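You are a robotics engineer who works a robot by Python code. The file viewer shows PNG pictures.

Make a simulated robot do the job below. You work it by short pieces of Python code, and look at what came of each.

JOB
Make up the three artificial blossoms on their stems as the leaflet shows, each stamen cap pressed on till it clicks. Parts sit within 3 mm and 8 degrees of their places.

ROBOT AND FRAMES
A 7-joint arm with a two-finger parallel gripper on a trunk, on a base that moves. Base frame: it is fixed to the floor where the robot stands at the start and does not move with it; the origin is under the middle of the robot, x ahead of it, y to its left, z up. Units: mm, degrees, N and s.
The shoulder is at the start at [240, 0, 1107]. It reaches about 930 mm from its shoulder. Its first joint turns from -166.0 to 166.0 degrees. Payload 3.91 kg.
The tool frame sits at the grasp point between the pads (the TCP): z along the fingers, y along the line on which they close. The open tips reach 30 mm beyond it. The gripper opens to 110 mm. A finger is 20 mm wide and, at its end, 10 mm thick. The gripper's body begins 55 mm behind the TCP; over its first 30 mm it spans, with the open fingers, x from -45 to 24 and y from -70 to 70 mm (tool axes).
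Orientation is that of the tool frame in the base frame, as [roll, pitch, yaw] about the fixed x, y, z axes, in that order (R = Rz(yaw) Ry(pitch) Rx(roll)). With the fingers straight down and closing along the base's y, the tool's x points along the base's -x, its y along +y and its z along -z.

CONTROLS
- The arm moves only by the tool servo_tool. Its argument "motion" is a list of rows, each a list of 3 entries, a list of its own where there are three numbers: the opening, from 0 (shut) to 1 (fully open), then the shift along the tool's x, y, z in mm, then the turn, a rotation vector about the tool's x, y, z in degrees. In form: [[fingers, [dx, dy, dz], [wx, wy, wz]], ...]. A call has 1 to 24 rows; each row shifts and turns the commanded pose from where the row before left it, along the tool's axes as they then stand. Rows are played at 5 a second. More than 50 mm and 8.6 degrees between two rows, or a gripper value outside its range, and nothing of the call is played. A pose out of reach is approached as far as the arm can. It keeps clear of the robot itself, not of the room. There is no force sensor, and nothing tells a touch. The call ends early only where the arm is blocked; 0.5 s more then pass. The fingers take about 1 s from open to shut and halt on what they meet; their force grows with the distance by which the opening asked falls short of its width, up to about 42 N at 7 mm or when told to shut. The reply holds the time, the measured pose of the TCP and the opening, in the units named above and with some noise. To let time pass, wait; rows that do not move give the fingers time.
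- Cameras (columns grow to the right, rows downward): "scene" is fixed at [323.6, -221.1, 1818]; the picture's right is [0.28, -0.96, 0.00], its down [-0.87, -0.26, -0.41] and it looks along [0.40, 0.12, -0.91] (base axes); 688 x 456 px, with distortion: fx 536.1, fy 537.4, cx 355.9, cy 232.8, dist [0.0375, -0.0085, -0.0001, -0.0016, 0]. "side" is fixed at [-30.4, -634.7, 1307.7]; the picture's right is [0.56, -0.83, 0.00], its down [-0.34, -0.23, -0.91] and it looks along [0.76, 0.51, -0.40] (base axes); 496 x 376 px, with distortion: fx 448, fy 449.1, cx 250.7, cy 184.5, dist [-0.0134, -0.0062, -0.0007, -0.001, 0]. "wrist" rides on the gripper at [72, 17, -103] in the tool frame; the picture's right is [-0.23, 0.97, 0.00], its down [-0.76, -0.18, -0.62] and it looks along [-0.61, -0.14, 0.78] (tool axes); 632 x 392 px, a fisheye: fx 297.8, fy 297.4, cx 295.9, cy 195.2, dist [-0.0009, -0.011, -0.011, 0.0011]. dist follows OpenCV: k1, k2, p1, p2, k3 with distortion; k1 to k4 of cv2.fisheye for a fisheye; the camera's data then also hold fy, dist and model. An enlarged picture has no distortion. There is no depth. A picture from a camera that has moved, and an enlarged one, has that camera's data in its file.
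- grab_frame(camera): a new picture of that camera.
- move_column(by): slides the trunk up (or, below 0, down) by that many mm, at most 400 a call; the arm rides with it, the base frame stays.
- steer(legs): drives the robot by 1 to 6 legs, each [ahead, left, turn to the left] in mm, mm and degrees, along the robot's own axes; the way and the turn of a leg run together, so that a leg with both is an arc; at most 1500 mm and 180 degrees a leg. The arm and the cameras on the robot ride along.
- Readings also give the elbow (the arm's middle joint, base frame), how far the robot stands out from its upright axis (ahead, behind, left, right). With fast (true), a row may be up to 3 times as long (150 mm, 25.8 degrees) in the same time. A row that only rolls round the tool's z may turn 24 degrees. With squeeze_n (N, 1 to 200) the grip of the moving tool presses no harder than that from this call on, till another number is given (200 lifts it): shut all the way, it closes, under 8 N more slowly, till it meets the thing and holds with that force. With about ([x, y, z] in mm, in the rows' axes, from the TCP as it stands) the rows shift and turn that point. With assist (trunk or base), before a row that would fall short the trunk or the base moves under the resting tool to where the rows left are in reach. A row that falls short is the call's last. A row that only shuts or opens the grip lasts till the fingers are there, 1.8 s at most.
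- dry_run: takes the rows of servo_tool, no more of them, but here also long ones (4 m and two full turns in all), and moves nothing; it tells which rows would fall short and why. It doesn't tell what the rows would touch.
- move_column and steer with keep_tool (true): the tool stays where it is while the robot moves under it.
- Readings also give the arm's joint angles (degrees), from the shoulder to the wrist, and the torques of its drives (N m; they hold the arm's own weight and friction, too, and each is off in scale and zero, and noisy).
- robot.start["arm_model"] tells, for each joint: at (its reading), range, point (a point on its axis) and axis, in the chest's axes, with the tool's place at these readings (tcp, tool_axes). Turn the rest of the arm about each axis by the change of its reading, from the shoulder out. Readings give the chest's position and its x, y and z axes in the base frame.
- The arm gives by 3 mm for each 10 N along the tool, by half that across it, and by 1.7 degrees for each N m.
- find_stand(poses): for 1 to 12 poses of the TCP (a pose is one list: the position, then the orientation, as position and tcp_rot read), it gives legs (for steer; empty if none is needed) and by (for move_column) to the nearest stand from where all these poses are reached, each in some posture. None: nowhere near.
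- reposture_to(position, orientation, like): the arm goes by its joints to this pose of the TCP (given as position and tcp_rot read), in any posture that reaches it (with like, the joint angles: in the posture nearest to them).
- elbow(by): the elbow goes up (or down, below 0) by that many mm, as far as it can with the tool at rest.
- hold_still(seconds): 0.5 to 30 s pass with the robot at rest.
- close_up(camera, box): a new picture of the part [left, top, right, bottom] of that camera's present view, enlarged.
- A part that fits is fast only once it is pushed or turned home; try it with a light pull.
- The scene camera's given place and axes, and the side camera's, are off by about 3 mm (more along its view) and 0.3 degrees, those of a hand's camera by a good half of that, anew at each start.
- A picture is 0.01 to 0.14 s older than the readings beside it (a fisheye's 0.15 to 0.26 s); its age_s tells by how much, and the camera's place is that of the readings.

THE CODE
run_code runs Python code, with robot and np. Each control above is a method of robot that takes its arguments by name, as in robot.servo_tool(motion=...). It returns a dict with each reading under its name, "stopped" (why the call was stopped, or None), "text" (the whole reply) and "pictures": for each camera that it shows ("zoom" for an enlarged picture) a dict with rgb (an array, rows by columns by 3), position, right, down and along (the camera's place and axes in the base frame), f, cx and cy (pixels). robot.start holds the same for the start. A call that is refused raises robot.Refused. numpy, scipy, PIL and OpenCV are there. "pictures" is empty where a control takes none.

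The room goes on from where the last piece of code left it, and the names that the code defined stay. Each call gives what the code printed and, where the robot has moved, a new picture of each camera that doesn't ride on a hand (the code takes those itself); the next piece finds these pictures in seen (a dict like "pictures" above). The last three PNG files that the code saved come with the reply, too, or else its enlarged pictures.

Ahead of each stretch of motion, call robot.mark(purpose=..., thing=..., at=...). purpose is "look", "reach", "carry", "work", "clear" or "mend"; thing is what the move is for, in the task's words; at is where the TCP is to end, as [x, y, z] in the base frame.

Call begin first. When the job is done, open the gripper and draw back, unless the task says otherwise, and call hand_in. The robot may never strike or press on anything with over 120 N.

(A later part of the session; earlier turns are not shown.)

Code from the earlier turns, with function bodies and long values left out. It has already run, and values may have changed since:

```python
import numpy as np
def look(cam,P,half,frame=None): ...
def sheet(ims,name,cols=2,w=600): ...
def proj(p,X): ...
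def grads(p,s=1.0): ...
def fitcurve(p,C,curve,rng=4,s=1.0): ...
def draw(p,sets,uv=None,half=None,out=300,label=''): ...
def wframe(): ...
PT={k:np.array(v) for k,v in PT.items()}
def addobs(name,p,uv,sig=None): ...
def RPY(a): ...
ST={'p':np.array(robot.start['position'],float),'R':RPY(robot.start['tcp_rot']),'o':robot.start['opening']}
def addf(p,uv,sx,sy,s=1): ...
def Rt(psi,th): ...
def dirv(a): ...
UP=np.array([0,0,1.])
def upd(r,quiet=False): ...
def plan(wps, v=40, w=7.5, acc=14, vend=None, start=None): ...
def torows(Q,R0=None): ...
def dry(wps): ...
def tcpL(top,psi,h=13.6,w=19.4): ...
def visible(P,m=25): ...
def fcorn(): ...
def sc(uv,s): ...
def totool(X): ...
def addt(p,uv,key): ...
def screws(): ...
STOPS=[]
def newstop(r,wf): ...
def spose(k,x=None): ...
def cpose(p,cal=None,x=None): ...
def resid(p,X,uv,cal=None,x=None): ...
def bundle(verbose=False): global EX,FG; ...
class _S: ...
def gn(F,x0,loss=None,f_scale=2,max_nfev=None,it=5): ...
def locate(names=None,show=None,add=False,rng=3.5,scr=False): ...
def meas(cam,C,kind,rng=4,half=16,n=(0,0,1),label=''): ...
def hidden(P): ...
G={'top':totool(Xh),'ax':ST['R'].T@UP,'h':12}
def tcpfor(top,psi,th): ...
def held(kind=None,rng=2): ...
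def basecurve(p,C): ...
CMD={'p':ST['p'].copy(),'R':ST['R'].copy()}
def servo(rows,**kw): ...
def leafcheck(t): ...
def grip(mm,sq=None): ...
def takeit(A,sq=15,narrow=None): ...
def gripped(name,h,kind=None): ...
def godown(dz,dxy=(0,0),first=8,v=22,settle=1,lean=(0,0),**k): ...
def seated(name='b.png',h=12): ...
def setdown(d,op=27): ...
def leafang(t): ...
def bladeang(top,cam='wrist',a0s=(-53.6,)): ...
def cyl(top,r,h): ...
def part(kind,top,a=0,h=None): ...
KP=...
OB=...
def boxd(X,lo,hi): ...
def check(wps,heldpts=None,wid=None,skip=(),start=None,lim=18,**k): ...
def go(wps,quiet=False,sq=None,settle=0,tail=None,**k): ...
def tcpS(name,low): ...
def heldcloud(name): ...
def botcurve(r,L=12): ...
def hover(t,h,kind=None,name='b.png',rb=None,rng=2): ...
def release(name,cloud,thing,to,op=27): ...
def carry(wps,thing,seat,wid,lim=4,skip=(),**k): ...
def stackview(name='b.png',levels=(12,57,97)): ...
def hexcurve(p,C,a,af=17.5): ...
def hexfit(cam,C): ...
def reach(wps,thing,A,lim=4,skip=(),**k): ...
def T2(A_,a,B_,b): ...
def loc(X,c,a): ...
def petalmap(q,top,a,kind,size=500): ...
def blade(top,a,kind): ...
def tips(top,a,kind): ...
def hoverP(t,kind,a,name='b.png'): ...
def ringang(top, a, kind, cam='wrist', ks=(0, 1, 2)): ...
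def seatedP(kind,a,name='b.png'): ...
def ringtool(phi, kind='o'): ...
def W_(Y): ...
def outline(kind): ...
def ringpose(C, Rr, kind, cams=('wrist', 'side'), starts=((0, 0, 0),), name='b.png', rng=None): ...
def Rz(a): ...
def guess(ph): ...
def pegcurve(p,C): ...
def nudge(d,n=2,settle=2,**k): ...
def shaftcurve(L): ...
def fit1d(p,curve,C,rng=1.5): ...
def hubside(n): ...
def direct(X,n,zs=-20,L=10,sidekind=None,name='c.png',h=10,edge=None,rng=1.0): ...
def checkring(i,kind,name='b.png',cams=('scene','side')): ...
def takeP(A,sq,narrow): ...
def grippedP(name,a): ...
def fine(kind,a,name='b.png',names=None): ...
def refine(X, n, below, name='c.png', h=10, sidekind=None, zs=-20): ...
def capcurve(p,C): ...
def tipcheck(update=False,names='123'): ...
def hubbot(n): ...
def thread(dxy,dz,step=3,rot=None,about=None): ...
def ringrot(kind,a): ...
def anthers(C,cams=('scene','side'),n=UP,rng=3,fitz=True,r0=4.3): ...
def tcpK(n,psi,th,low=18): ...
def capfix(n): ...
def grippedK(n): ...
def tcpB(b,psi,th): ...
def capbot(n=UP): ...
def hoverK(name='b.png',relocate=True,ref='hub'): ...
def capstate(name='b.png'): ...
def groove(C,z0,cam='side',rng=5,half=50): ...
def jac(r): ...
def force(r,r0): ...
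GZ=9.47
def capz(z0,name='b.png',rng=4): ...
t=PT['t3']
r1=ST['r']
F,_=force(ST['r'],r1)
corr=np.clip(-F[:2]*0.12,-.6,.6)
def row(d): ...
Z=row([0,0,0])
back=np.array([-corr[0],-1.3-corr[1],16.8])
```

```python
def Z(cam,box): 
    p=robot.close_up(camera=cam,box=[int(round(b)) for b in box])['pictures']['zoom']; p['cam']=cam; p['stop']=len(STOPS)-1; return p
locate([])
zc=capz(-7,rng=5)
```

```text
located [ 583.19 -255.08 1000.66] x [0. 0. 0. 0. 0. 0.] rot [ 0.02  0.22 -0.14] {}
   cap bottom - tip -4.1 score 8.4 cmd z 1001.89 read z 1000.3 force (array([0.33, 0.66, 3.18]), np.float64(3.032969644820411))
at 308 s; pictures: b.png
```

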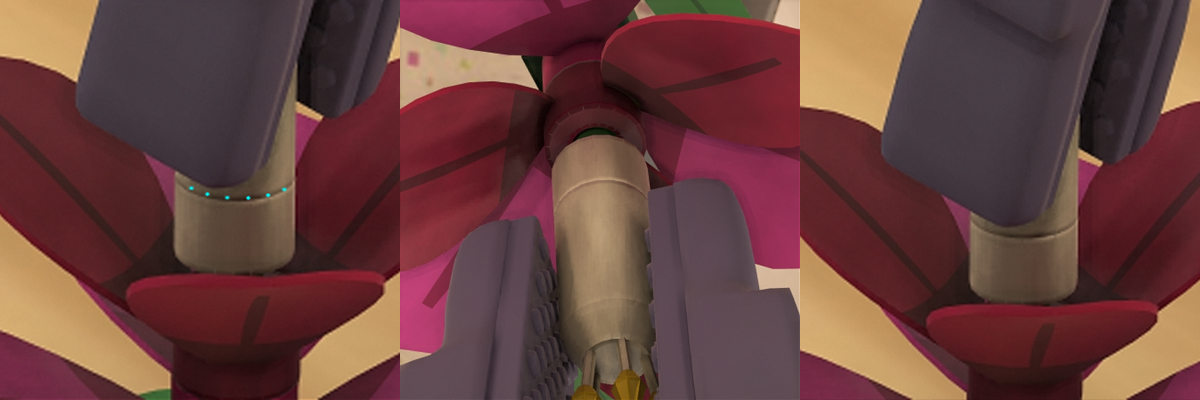

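```python
robot.mark(purpose='work',thing='stamen cap',at=np.round(ST['p']+[0,0,6.5],1).tolist())
nudge([0,0,6.5],n=2,settle=2,squeeze_n=200)
B2=hoverK(relocate=True,ref='hub')
z,s,im=groove(t,B2[2]+GZ,rng=2); print(z-GZ-t[2],s)
```

```text
t 308.8 p [584.1, -254.1, 1007.4] rot [179.8, 15.0, -89.7] open 11.6 stopped None 
   q [-15.0, 112.1, 90.4, 109.7, 68.0, 97.3, -3.6] tq [0.49, 15.59, -7.73, -3.24, -0.1, 0.27, -0.05]
   located [ 583.64 -254.19 1007.82] x [0. 0. 0. 0. 0. 0.] rot [ 0.03  0.18 -0.22] {}
   ref shift [-0.56 -0.07  0.  ] bottom model [0.06 0.1  2.66] seen [0.13 0.57 2.2 ] [0.13, 0.13] anthers off axis [0.27 0.29] heading 31.3 aim err [-0.11  0.83  0.66]
2.1482227649279366 9.870708357204833
at 309 s; pictures: scene, side, b.png
```

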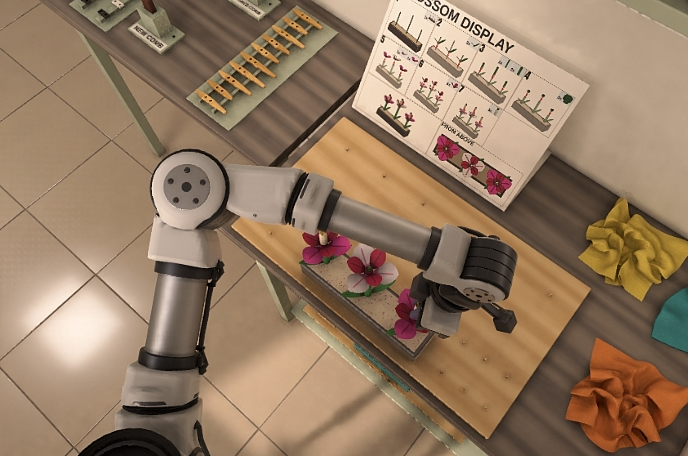

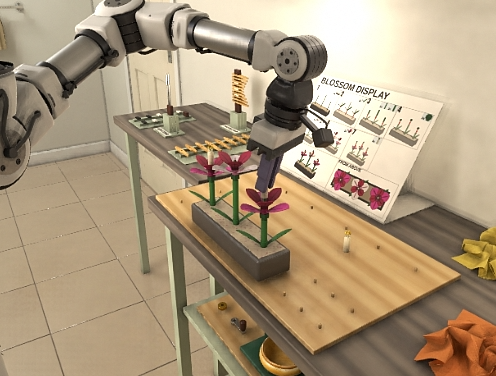

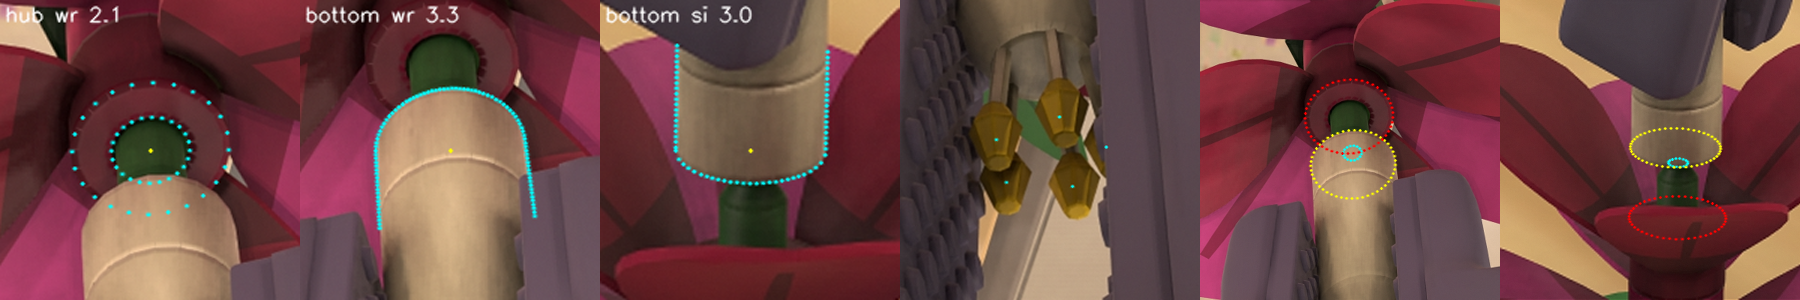

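```python
robot.mark(purpose='work',thing='stamen cap',at=np.round(ST['p']+[0,-0.5,-10.4],1).tolist())
thread([0.0,-0.2],9.5,step=2.7); r1=ST['r']
zc=capz(-7,rng=4); assert zc<-6
zfree=CMD['p'][2]-(zc+8.25); print('contact at cmd',zfree)
nudge([0.4,1.6,zfree-17.5-CMD['p'][2]],n=5,settle=3)
capz(-8.2,rng=3)
nudge([-0.4,-1.6,17.0],n=3,settle=1)
capz(-8.2,rng=3)
Z0=row([0,0,0])
upd(servo([Z0,Z0,row([0,0,1.8]),Z0,Z0],squeeze_n=2))
zc=capz(-7.5,rng=4)
```

```text
t 309.9 p [581.8, -253.3, 999.2] rot [179.8, 15.1, -89.7] open 11.6 stopped None 
   q [-14.6, 111.5, 91.3, 109.9, 68.9, 96.7, -3.9] tq [0.07, 15.41, -7.57, -2.56, 0.01, -0.07, -0.06]
   cap bottom - tip -7.2 score 8.8 cmd z 998.89 read z 999.2 force (array([0., 0., 0.]), np.float64(0.0))
contact at cmd 997.835207221303
t 311.6 p [582.4, -255.9, 996.5] rot [-179.6, 15.4, -89.4] open 11.6 stopped None 
   q [-14.1, 111.4, 91.9, 109.8, 69.5, 96.8, -4.2] tq [2.58, 3.25, 3.29, 1.72, -0.4, -3.49, 0.01]
   cap bottom - tip -8.3 score 9.0 cmd z 980.34 read z 996.5 force (array([ -1.88,  -6.53, -41.43]), np.float64(-39.73811620675432))
t 312.5 p [582.8, -255.6, 996.6] rot [179.9, 15.1, -89.6] open 11.6 stopped None 
   q [-14.7, 111.5, 91.4, 110.1, 68.9, 96.6, -4.0] tq [0.27, 13.77, -6.92, -2.5, 0.08, -0.31, -0.04]
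   cap bottom - tip -8.15 score 9.3 cmd z 997.34 read z 996.6 force (array([ 0.44, -1.39, -4.17]), np.float64(-3.622516244956254))
t 313.6 p [582.7, -255.6, 996.6] rot [179.9, 15.1, -89.6] open 12.3 stopped None 
   q [-14.7, 111.5, 91.4, 110.1, 69.0, 96.6, -4.1] tq [0.14, 15.2, -8.24, -3.41, -0.11, 0.4, 0.02]
   cap bottom - tip -8.15 score 9.0 cmd z 999.14 read z 996.6 force (array([ 0.81, -0.71,  1.07]), np.float64(1.476354060612672))
at 314 s; pictures: scene, side, b.png
```

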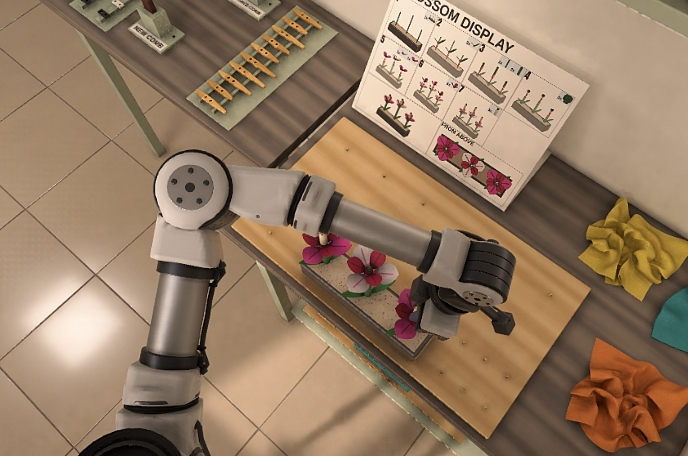

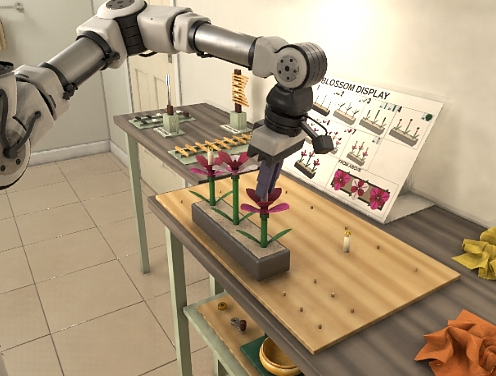

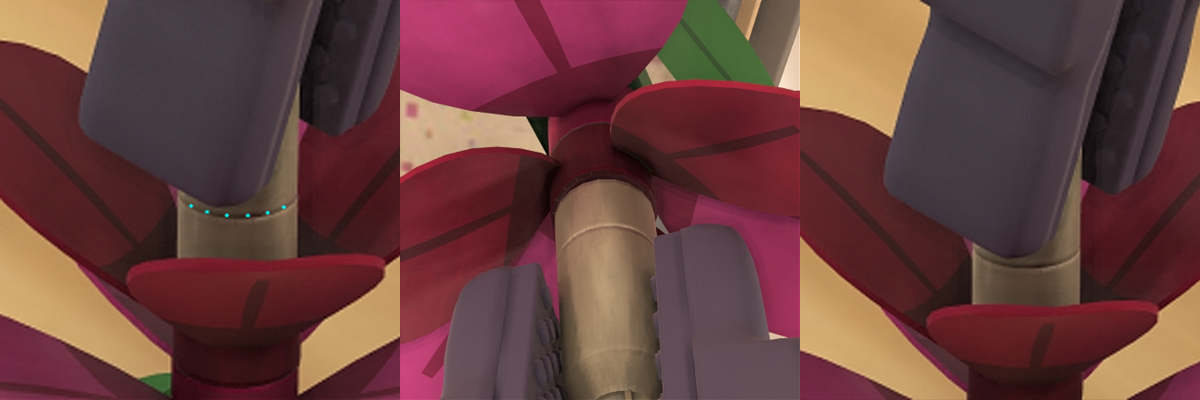

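```python
upd(servo([row([0,0,1.3]),Z0,Z0]))
zc=capz(-7.5,rng=4)
```

```text
t 314.3 p [582.8, -255.6, 996.6] rot [179.9, 15.1, -89.6] open 12.3 stopped None 
   q [-14.7, 111.5, 91.4, 110.2, 69.0, 96.5, -4.1] tq [0.09, 16.37, -9.06, -3.54, -0.02, 0.62, 0.0]
   cap bottom - tip -8.15 score 9.1 cmd z 1000.44 read z 996.6 force (array([ 0.59, -0.13,  4.56]), np.float64(4.733948089820543))
at 314 s; pictures: scene, side, b.png
```

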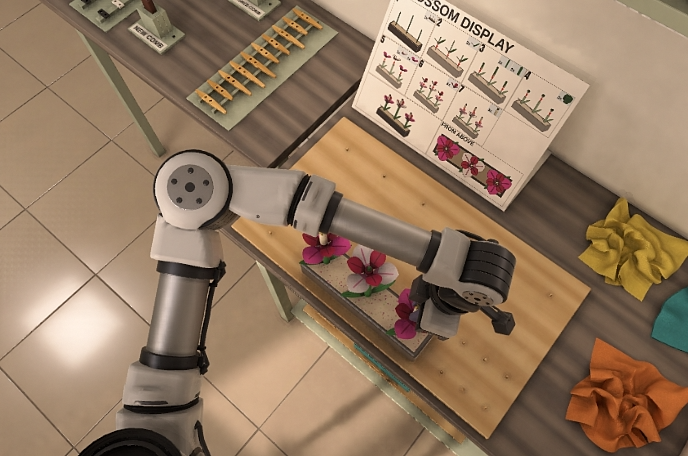

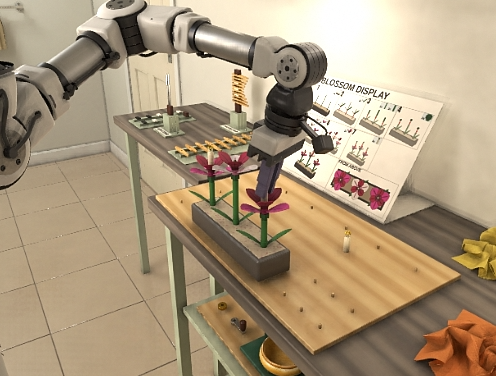

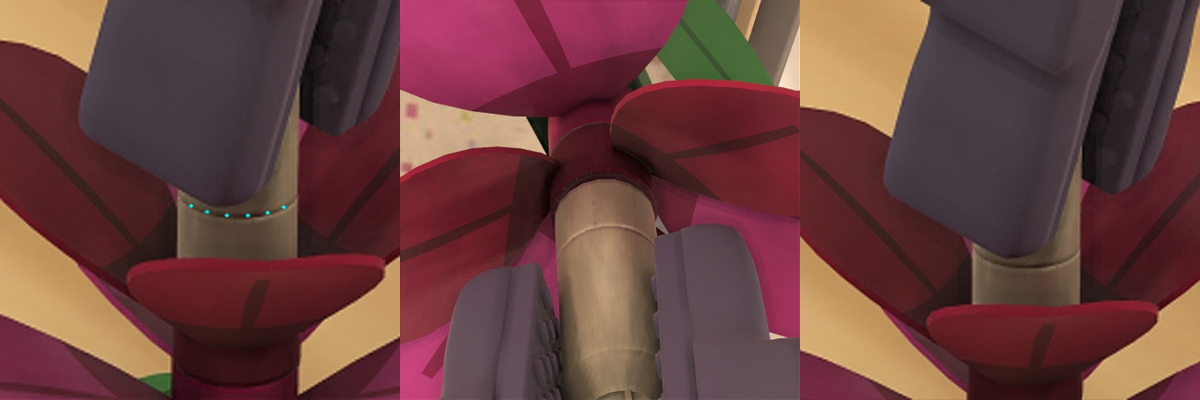

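```python
qa=look('side',t+UP*8,24); ra=ST['r']
release('k3',cyl(t+UP*(45-8.15),6.5,45),'stamen cap',ST['p']+UP*50,op=19)
print(force(ST['r'],r1), jac(ST['r'])[1]-jac(ra)[1])
locate([])
zc=capz(-7.5,rng=4)
qb=look('side',t+UP*8,24)
sheet([draw(qa,[],out=600),draw(qb,[],out=600)],'a.png',2,600)
```

```text
t 315.7 p [582.8, -253.7, 1000.5] rot [179.9, 15.0, -89.5] open 19.1 stopped None 
   q [-14.8, 111.6, 91.2, 110.1, 68.8, 96.6, -4.0] tq [0.34, 15.69, -8.0, -3.01, -0.09, 0.29, -0.01]
(array([ 0.12, -0.33,  1.39]), np.float64(1.5192574137431565)) [0.05 0.23 1.84]
   located [ 583.11 -254.63 1000.72] x [0. 0. 0. 0. 0. 0.] rot [ 0.07  0.06 -0.03] {}
   cap bottom - tip -8.15 score 9.0 cmd z 1000.44 read z 1000.5 force (array([ 0.12, -0.33,  1.39]), np.float64(1.5192574137431565))
at 316 s; pictures: scene, side, b.png, a.png
```

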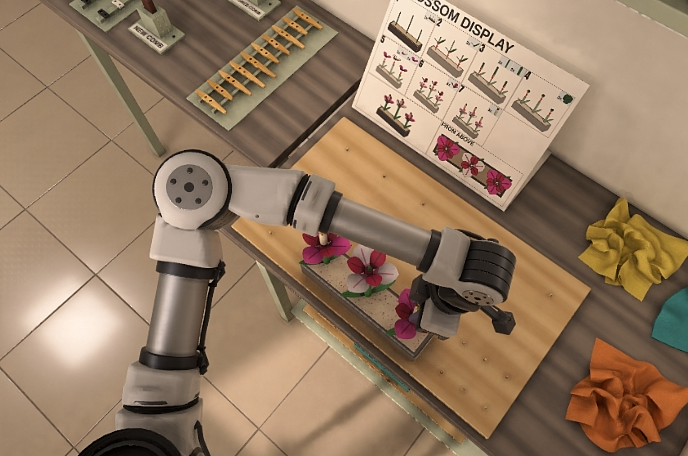

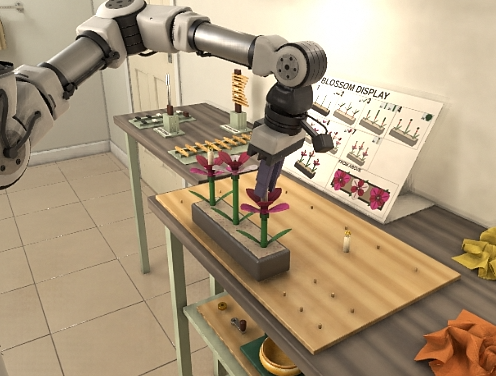

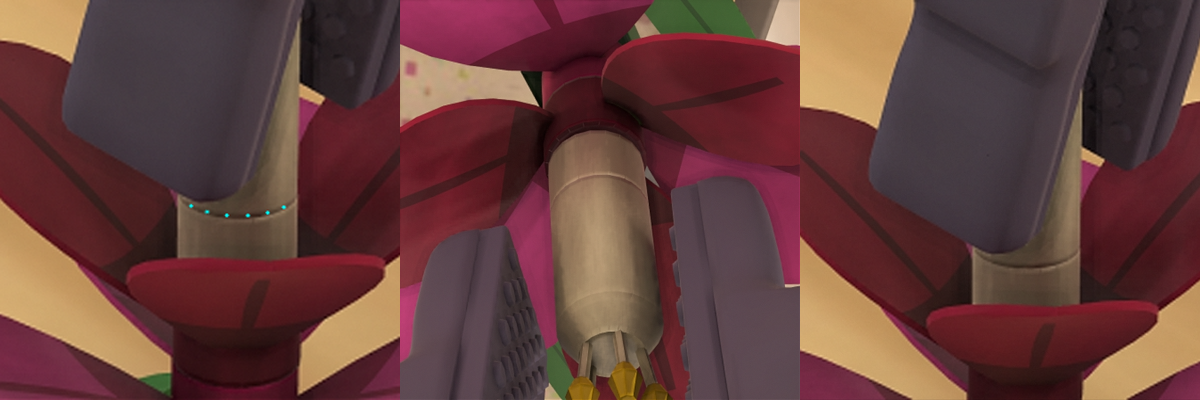

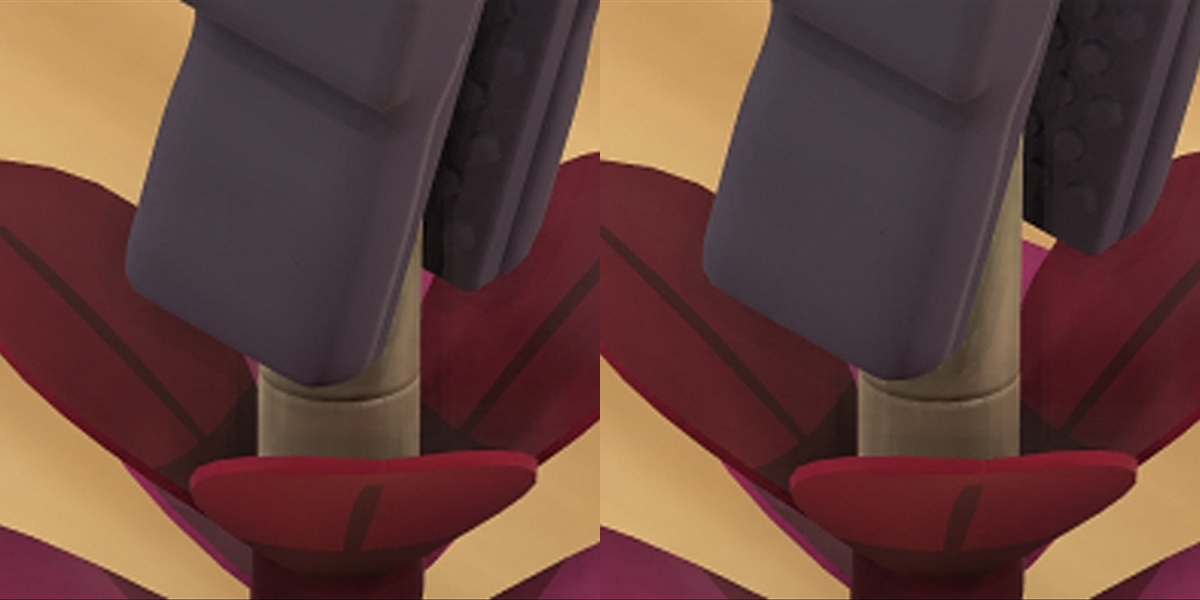

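```python
t2=PT['t2']
for ps in (35,45,54,60,70,85,100):
    Ap=t2+UP*(48-8.15); print(ps,end=''); check([(Ap,ps,0,20,0)],start=(Ap+UP*20,ps,0,20),lim=25)
psi,th=88,0
A=tcpK('k2',psi,th); p0=ST['p'].copy()
wps=[(np.r_[p0[:2]+[0,-4],1050],ST['psi'],-15,19,22),([A[0]-25,A[1]+15,1030],psi,-4,26,70),(A+UP*70,psi,th,26,40),(A+UP*12,psi,th,26,0)]
res=check(wps,lim=25); dry(wps)
Hh=t2+UP*(48+7)
dry(wps+[(A+UP*150,psi,0,12),(Hh+UP*30,psi-31,0,12),(Hh-UP*35,psi-31,0,12)])
```

```text
35   near: {('t2', 'fin'): (12.0, 1.0), ('o3', 'fin'): (23.0, 1.0), ('i3', 'fin'): (5.3, 1.0)}
45   near: {('t2', 'fin'): (12.0, 1.0), ('o3', 'fin'): (23.0, 1.0), ('i3', 'fin'): (5.4, 1.0)}
54   near: {('t2', 'fin'): (12.0, 1.0), ('o3', 'fin'): (23.1, 1.0), ('i3', 'fin'): (5.7, 1.0)}
60   near: {('t2', 'fin'): (12.0, 1.0), ('o3', 'fin'): (23.4, 1.0), ('i3', 'fin'): (6.1, 1.0)}
70   near: {('t2', 'fin'): (12.0, 1.0), ('o3', 'fin'): (23.5, 1.0), ('i3', 'fin'): (6.3, 1.0)}
85   near: {('t2', 'fin'): (12.0, 1.0), ('o3', 'fin'): (23.0, 1.0), ('i3', 'fin'): (5.3, 1.0)}
100   near: {('t2', 'fin'): (12.0, 1.0), ('o3', 'fin'): (23.0, 1.0), ('i3', 'fin'): (5.2, 1.0)}
   near: {('k2', 'fin'): (6.8, 0.9), ('t3', 'fin'): (12.7, 0.0), ('i2', 'fin'): (5.7, 0.0), ('k3', 'fin'): (2.7, 0.15)}
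every row is in reach
every row is in reach
at 316 s; pictures: scene, side
```

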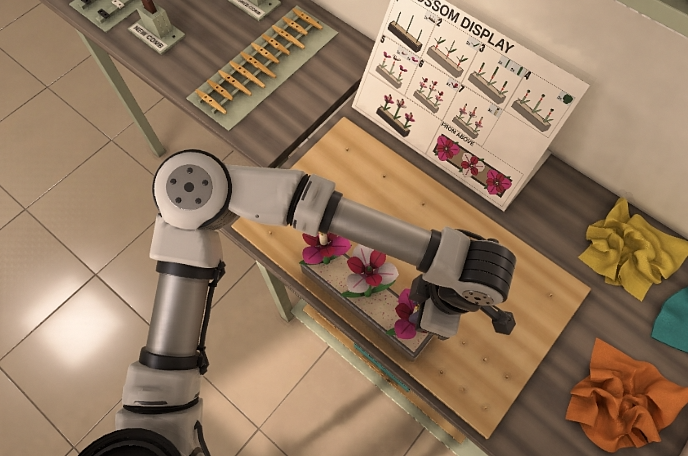

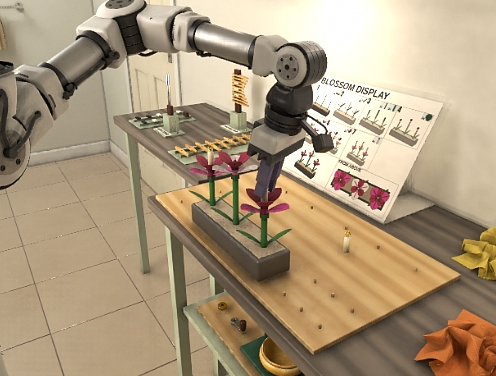

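```python
wps=[(np.r_[p0[:2]+[0,-4],1052],ST['psi'],-15,26,22),([A[0]-25,A[1]+15,1030],psi,-4,26,70),(A+UP*70,psi,th,26,40),(A+UP*12,psi,th,26,0)]
reach(wps,'stamen cap',A,lim=2.5,sq=200)
c_,a=capfix('k2')
```

```text
near: {('k2', 'fin'): (6.8, 0.9), ('t3', 'fin'): (12.7, 0.0), ('i2', 'fin'): (5.7, 0.0), ('k3', 'fin'): (2.7, 0.0)}
t 319.0 p [728.6, -358.1, 865.3] rot [-180.0, 0.0, -91.9] open 26.3 stopped None 
   q [-1.7, 94.0, 100.3, 77.1, 83.7, 80.9, 17.3] tq [0.45, 20.98, -8.56, -1.18, -0.12, 0.02, -0.03]
   rows 16 aim [ 728.85 -356.78  869.89] read err [-0.25 -1.32 -4.59]
   located [ 728.87 -357.74  865.94] x [0. 0. 0. 0. 0. 0.] rot [0.07 0.03 0.09] {}
   aim err [ 0.02 -0.96 -3.95] true-cmd [ 1.97  0.85 -3.66]
   wrist sees [-0.35 -0.1   0.  ] 61.39525730328173 0.125 fixed [ 3.47 -1.39 -1.18] 37.431443087583986 0.004
at 319 s; pictures: scene, side, a.png
```

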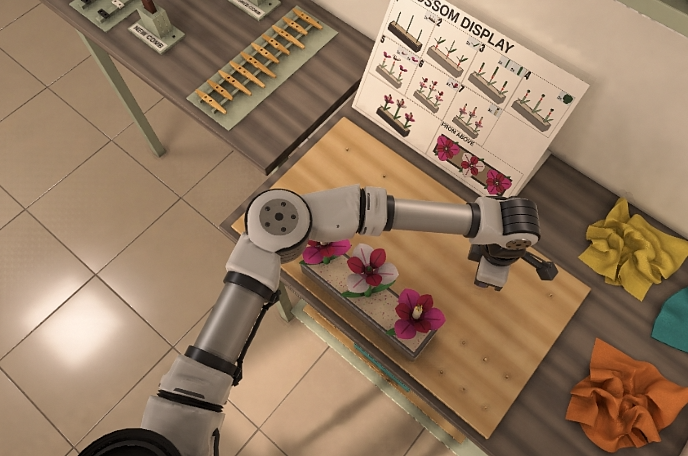

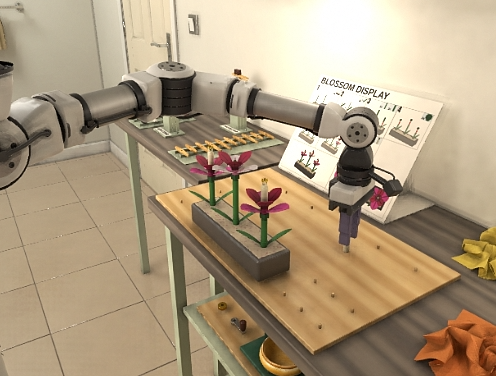

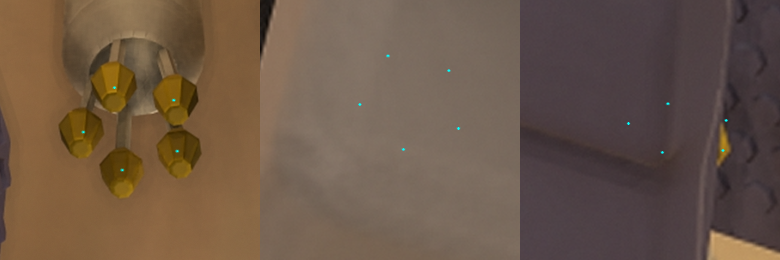

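```python
A2=A+np.r_[(c_-KP['k2'])[:2],0]; A2[2]=ST['p'][2]-10.3
takeit(A2,sq=12,narrow=20); grippedK('k2'); HP=heldcloud('k2'); OB.pop('k2')
print(G, ST['p']-CMD['p'])
pp=30.4-G['yaw']; pp=pp+72*np.round((57-pp)/72); print(pp)
t=PT['t2']
H=tcpB(t+UP*7,pp,th); p0=ST['p'].copy()
wps=[(p0+UP*50,psi,th,0,35),(np.r_[H[:2]+[62,-62],H[2]+30],pp+8,th,0,60),(H+UP*28,pp,th,0,24),(H,pp,th,0,0)]
check(wps,HP,12,lim=25); dry(wps); print(H)
```

```text
t 320.7 p [728.4, -355.5, 856.3] rot [179.9, 0.1, -91.8] open 12.0 stopped None 
   q [-1.7, 93.2, 100.9, 77.1, 84.3, 80.2, 17.3] tq [0.16, 21.38, -8.51, -1.1, -0.08, 0.0, -0.07]
   located [ 729.04 -355.47  856.17] x [0. 0. 0. 0. 0. 0.] rot [0.14 0.11 0.18] {}
   anthers [-0.2  -0.06  3.83] 61.68838700405594 bottom [-0.5  -0.03 46.28] lean [ 0.13 -0.54]
{'top': array([-0.2 , -0.06,  3.83]), 'ax': array([-0.,  0., -1.]), 'h': 10, 'R': array([[-0.02,  1.  ,  0.01],
       [ 1.  ,  0.02,  0.03],
       [ 0.03,  0.01, -1.  ]]), 'bot': array([-0.5 , -0.03, 46.28]), 'yaw': np.float64(-26.31161299594406)} [ 2.51  2.28 -3.13]
56.71161299594406
   near: {('t2', 'held'): (7.1, 1.0), ('t2', 'fin'): (23.4, 1.0), ('i3', 'held'): (12.4, 1.0), ('i3', 'fin'): (19.3, 1.0)}
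every row is in reach
[ 623.57 -155.82 1052.94]
at 321 s; pictures: scene, side, a.png
```

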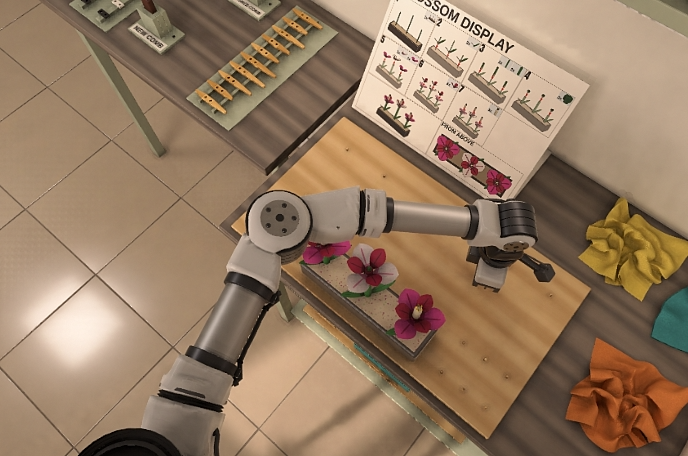

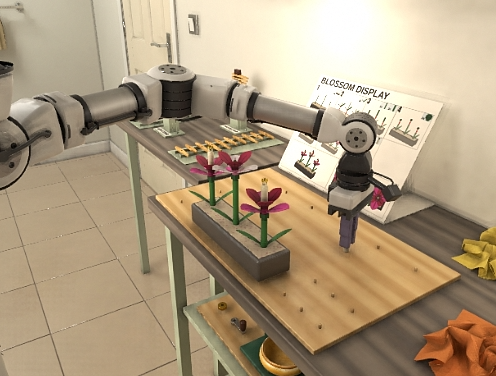

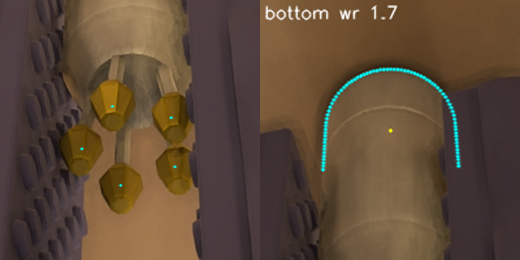

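```python
carry(wps,'stamen cap',H-UP*15.15,12,sq=200)
B2=hoverK(relocate=True,ref='hub')
z,s,im=groove(t,B2[2]+GZ,rng=2); print(z-GZ-t[2],s, ST['p']-CMD['p'])
```

```text
near: {('t2', 'held'): (7.1, 1.0), ('i3', 'held'): (12.4, 1.0)}
t 324.0 p [622.4, -157.2, 1054.4] rot [-179.9, -0.2, -123.1] open 11.6 stopped None 
   q [-39.1, 106.5, 75.8, 116.2, 68.9, 94.7, 43.0] tq [0.48, 14.35, -8.1, -3.12, -0.13, 0.02, -0.02]
   rows 16 aim [ 623.57 -155.82 1052.94] read err [-1.17 -1.38  1.46]
   located [ 622.15 -157.52 1054.82] x [0. 0. 0. 0. 0. 0.] rot [-0.21 -0.02  0.19] {}
   ref shift [ 0.48 -0.09  0.  ] bottom model [-0.93 -1.95  8.87] seen [-1.35 -2.14  9.21] [0.14, 0.14] anthers off axis [0.19 0.02] heading 29.8 aim err [-0.94 -1.79  1.88]
8.257441404563679 10.759278911960493 [ 1.57  0.49 -1.26]
at 324 s; pictures: scene, side, b.png
```

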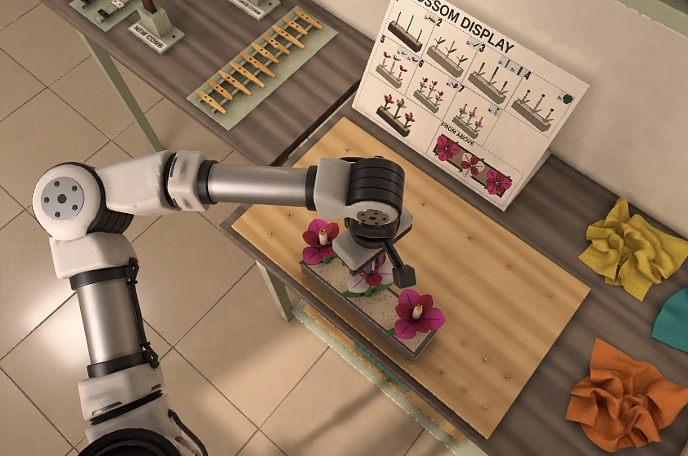

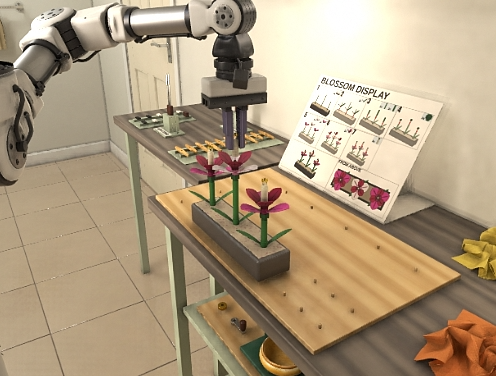

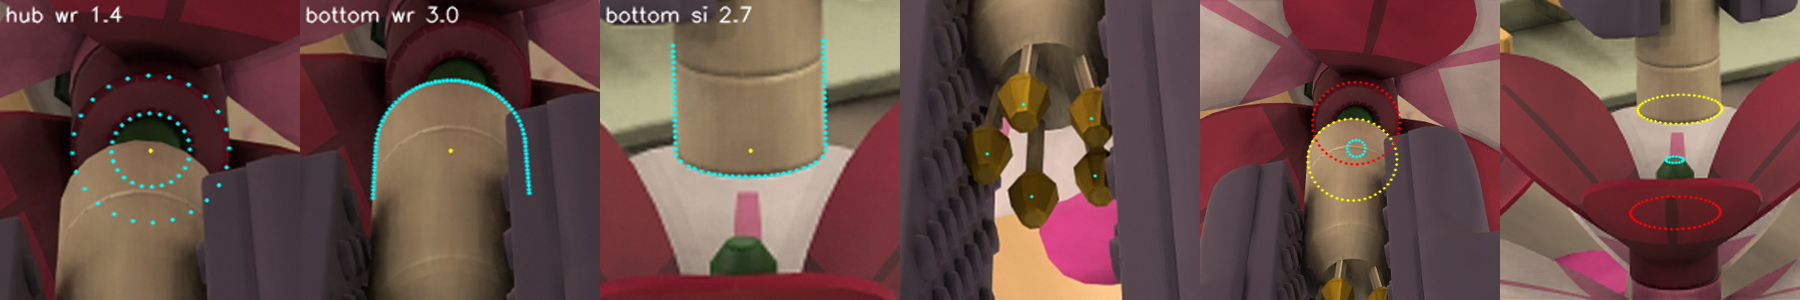

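```python
nudge([1.25,2.05,-6.2],n=2,settle=2)
B2=hoverK(relocate=False,ref='hub') if False else None
locate([]); B2=hoverK(relocate=False,ref='hub')
z,s,im=groove(t,B2[2]+GZ,rng=2); print(z-GZ-t[2],s, ST['p']-CMD['p'])
```

```text
t 324.9 p [624.3, -154.7, 1048.1] rot [-179.9, -0.3, -123.1] open 11.6 stopped None 
   q [-39.5, 106.0, 76.5, 116.5, 69.6, 94.2, 43.4] tq [0.24, 14.33, -8.24, -3.07, -0.1, -0.01, -0.04]
   located [ 624.11 -155.49 1048.19] x [0. 0. 0. 0. 0. 0.] rot [-0.24  0.01  0.22] {}
   ref shift [0.37 0.07 0.  ] bottom model [0.47 0.02 2.58] seen [0.53 0.24 2.3 ] [0.25, 0.25] anthers off axis [ 0.27 -0.09] heading 30.1 aim err [ 0.6   0.15 -0.43]
2.449299165154571 12.810412983353473 [ 2.17  0.64 -1.69]
at 325 s; pictures: scene, side, b.png
```

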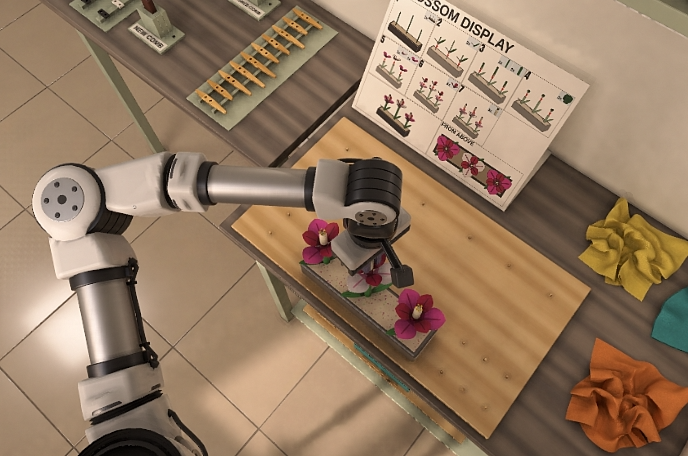

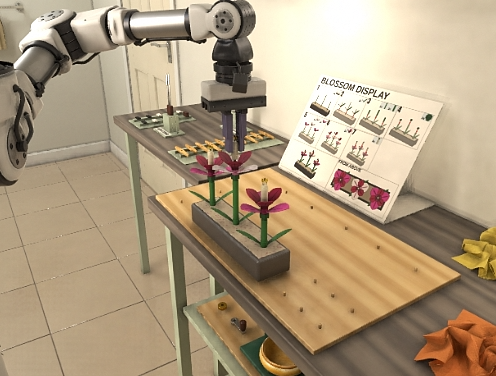

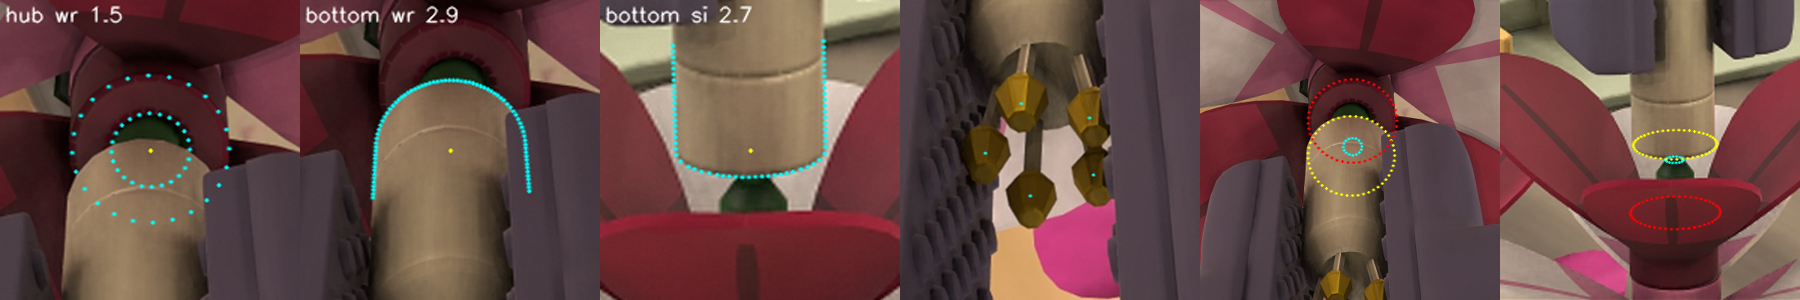

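```python
robot.mark(purpose='work',thing='stamen cap',at=np.round(ST['p']+[-0.5,-0.2,-10.5],1).tolist())
thread([-0.35,-0.15],9.2,step=2.7); r1=ST['r']
zc=capz(-6.5,rng=3); assert zc<-5.5
zfree=CMD['p'][2]-(zc+8.25); print('contact at cmd',zfree)
nudge([0,0.15,zfree-9-CMD['p'][2]],n=3,settle=1); F,_=force(ST['r'],r1); print(F)
assert np.hypot(*F[:2])<7
corr=np.clip(-F[:2]*0.2,-.8,.8)
nudge([corr[0],corr[1],-8.2],n=2,settle=3)
capz(-7.7,rng=2.2)
nudge([-corr[0],-corr[1]-0.15,16.9],n=3,settle=1); print(force(ST['r'],r1))
upd(servo([Z0,Z0,row([0,0,1.5]),row([0,0,1.4]),Z0,Z0],squeeze_n=2))
zc=capz(-6.5,rng=3.2)
```

```text
t 326.1 p [623.5, -155.2, 1038.4] rot [-179.9, -0.3, -123.1] open 11.6 stopped None 
   q [-39.5, 105.4, 77.5, 116.9, 70.5, 93.6, 43.3] tq [0.0, 14.1, -8.07, -3.23, 0.18, -0.01, 0.03]
   cap bottom - tip -5.75 score 11.5 cmd z 1040.68 read z 1038.4 force (array([0., 0., 0.]), np.float64(0.0))
contact at cmd 1038.1767457820833
t 327.0 p [624.1, -154.6, 1036.4] rot [-179.6, -0.1, -123.0] open 11.6 stopped None 
   q [-39.4, 105.2, 77.8, 117.2, 71.1, 93.3, 43.0] tq [1.05, 9.39, 0.32, 0.28, -0.05, -0.41, -0.06]
[ -1.51  -1.99 -24.37]
t 328.1 p [622.9, -154.4, 1034.3] rot [-179.4, -0.1, -123.1] open 11.6 stopped None 
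   q [-39.6, 104.9, 78.1, 117.5, 71.6, 92.8, 42.9] tq [0.19, 7.0, 4.04, 1.6, -0.47, 0.29, 0.01]
   cap bottom - tip -8.2 score 7.9 cmd z 1020.98 read z 1034.3 force (array([ -2.96,   0.57, -34.29]), np.float64(-35.27313981168731))
t 329.0 p [623.3, -154.6, 1034.4] rot [-179.8, 0.0, -122.9] open 11.6 stopped None 
   q [-39.5, 105.2, 77.9, 117.4, 71.0, 93.2, 42.9] tq [0.39, 15.33, -9.01, -2.49, -0.39, -0.21, -0.04]
(array([-3.07,  0.24,  3.71]), np.float64(2.777681143595792))
t 330.3 p [623.2, -155.7, 1038.1] rot [-179.6, 0.1, -122.9] open 12.5 stopped None 
   q [-39.5, 105.5, 77.6, 117.4, 70.8, 93.4, 42.8] tq [0.46, 14.43, -8.24, -2.71, -0.19, 0.01, -0.02]
   cap bottom - tip -4.25 score 10.2 cmd z 1040.78 read z 1038.1 force (array([-1.85, -0.22,  0.83]), np.float64(0.3594954944160975))
at 330 s; pictures: scene, side, b.png
```

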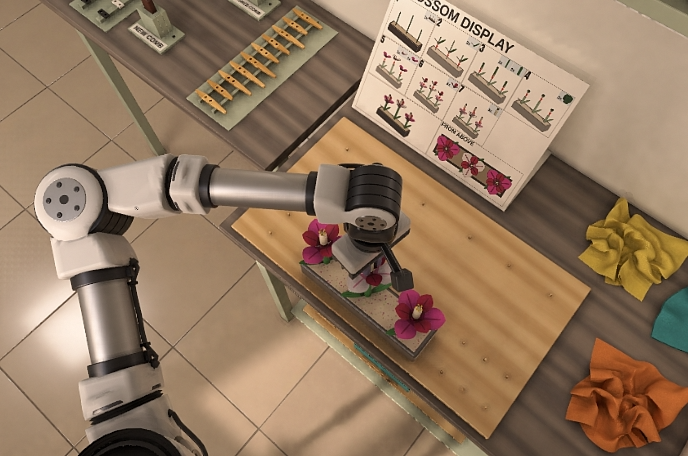

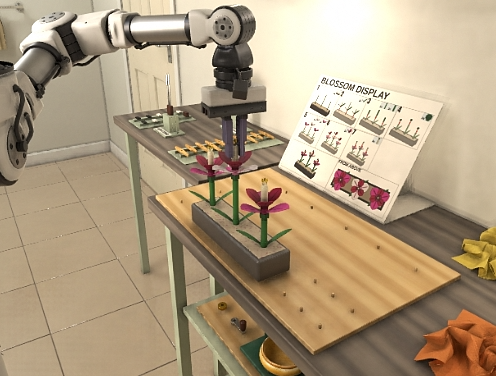

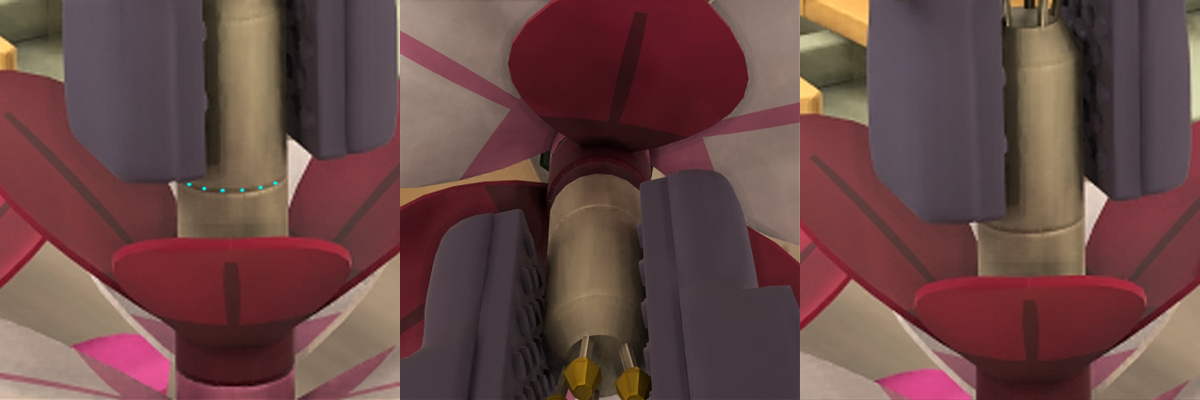

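```python
robot.mark(purpose='work',thing='stamen cap',at=np.round(ST['p']+[0,0,6.6],1).tolist())
nudge([0,0,6.6],n=2,settle=2,squeeze_n=200); rup=ST['r']
locate([]); B2=hoverK(relocate=False,ref='hub')
z,s,im=groove(t,B2[2]+GZ,rng=2); print(z-GZ-t[2],s,CMD['p'],force(rup,r1))
```

```text
t 331.2 p [624.8, -153.9, 1046.6] rot [-180.0, -0.2, -123.1] open 11.5 stopped None 
   q [-39.4, 105.8, 76.8, 116.5, 69.8, 94.1, 43.4] tq [0.28, 14.78, -8.04, -3.02, -0.08, -0.04, -0.07]
   located [ 624.73 -153.88 1046.47] x [0. 0. 0. 0. 0. 0.] rot [-0.17  0.1   0.2 ] {}
   ref shift [-0.93 -1.81  0.  ] bottom model [-0.23  0.02  0.59] seen [0.2  0.12 3.19] [0.05, 0.05] anthers off axis [0.23 0.05] heading 31.0 aim err [0.59 0.01 1.77]
3.1425937909519917 11.787766318739301 [ 621.96 -156.2  1047.38] (array([-0.99,  0.03,  0.83]), np.float64(0.5618282177934406))
at 331 s; pictures: scene, side, b.png
```

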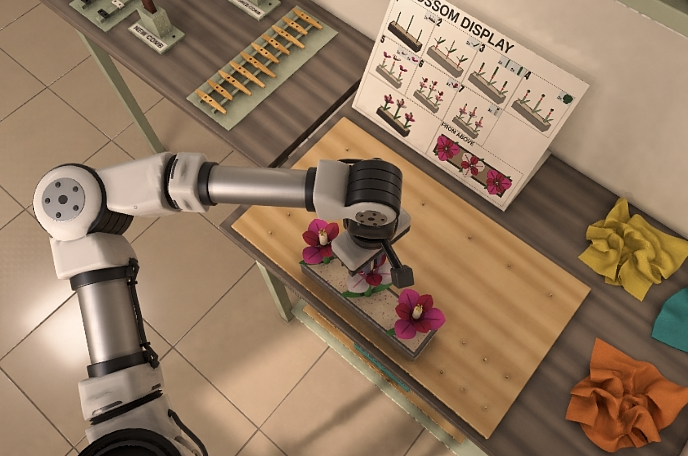

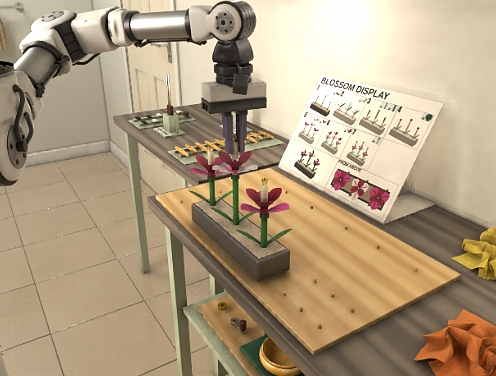

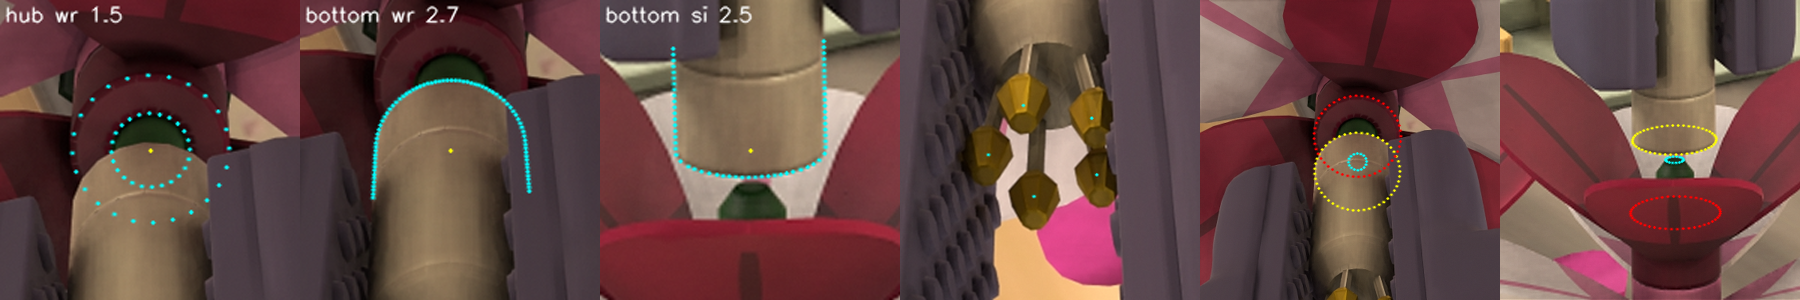

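```python
print(G['bot'])
# finger-tip height over the cap's bottom from the side picture
q=look('side',t+UP*12,22)
cur=[]
for s in (-1,1):
    for yy in (6.3,16.3):
        cur.append(proj(q,np.array([ST['p']+ST['R']@[x,s*yy,30] for x in np.linspace(-10,10,15)])))
sheet([draw(q,cur,out=700)],'a.png',1,700)
for low in (15,14,12):
  for op in (12,18):
    Ap=t+UP*(30+low-8.2); print(low,op,end=''); check([(Ap,ST['psi'],0,op,0)],start=(Ap+UP*20,ST['psi'],0,op),lim=10,skip=('t2',))
```

```text
[-0.63 -0.02 43.62]
15 12   near: {('i3', 'fin'): (5.5, 1.0)}
15 18   near: {('i3', 'fin'): (3.8, 1.0)}
14 12   near: {('i3', 'fin'): (4.7, 1.0)}
14 18   near: {('i3', 'fin'): (3.2, 1.0)}
12 12   near: {('i3', 'fin'): (3.5, 1.0)}
12 18   near: {('i3', 'fin'): (1.5, 1.0)}
at 331 s; pictures: a.png
```

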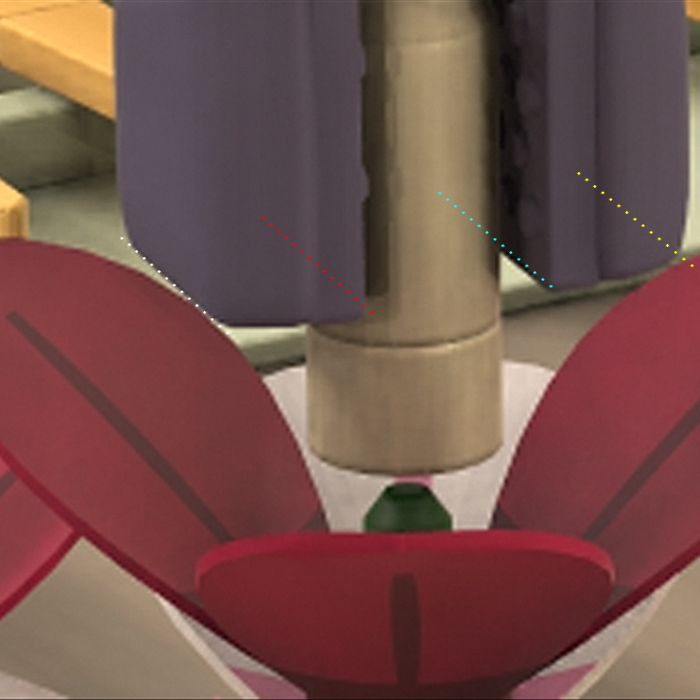

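```python
robot.mark(purpose='work',thing='stamen cap',at=np.round(ST['p']+[-0.2,-0.1,-11.3],1).tolist())
thread([-0.1,-0.05],9.8,step=2.8); r1=ST['r']
zc=capz(-6,rng=3); assert zc<-4.5
zfree=CMD['p'][2]-(zc+8.2); print('contact at cmd',zfree)
nudge([0.3,0.2,zfree-13.0-CMD['p'][2]],n=4,settle=3)
capz(-7.7,rng=2.2); print(jac(ST['r'])[1]-jac(r1)[1])
nudge([-0.3,-0.2,12.0],n=3,settle=1); print(force(ST['r'],r1),force(ST['r'],rup),jac(ST['r'])[1]-jac(r1)[1])
zc=capz(-7.7,rng=2.2)
```

```text
t 332.4 p [622.9, -155.1, 1035.4] rot [-180.0, -0.1, -123.1] open 11.5 stopped None 
   q [-39.4, 105.2, 77.9, 117.2, 70.8, 93.3, 42.9] tq [0.93, 14.37, -8.31, -2.35, -0.33, -0.23, 0.01]
   cap bottom - tip -7.0 score 9.5 cmd z 1037.58 read z 1035.4 force (array([0., 0., 0.]), np.float64(0.0))
contact at cmd 1036.3767457820852
t 333.8 p [624.3, -155.0, 1034.2] rot [-179.4, -0.1, -122.9] open 11.5 stopped None 
   q [-39.5, 105.0, 78.2, 117.5, 71.5, 92.9, 42.8] tq [1.46, 7.9, 2.3, 1.97, -1.11, -0.22, -0.05]
   cap bottom - tip -8.25 score 7.8 cmd z 1023.38 read z 1034.2 force (array([ -2.79,  -0.48, -30.59]), np.float64(-31.286449626308162))
[ 0.24  0.76 -2.42]
t 334.7 p [624.7, -155.1, 1034.3] rot [180.0, -0.2, -123.0] open 11.5 stopped None 
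   q [-39.5, 105.1, 78.0, 117.2, 70.9, 93.2, 43.1] tq [0.53, 13.18, -6.66, -2.31, -0.04, -0.22, -0.01]
(array([ 1.54,  0.2 , -5.05]), np.float64(-4.666806636039841)) (array([-0.08, -1.05, -5.25]), np.float64(-5.024287757092348)) [ 0.78  0.87 -0.66]
   cap bottom - tip -8.15 score 9.0 cmd z 1035.38 read z 1034.3 force (array([ 1.54,  0.2 , -5.05]), np.float64(-4.666806636039841))
at 335 s; pictures: scene, side, b.png
```

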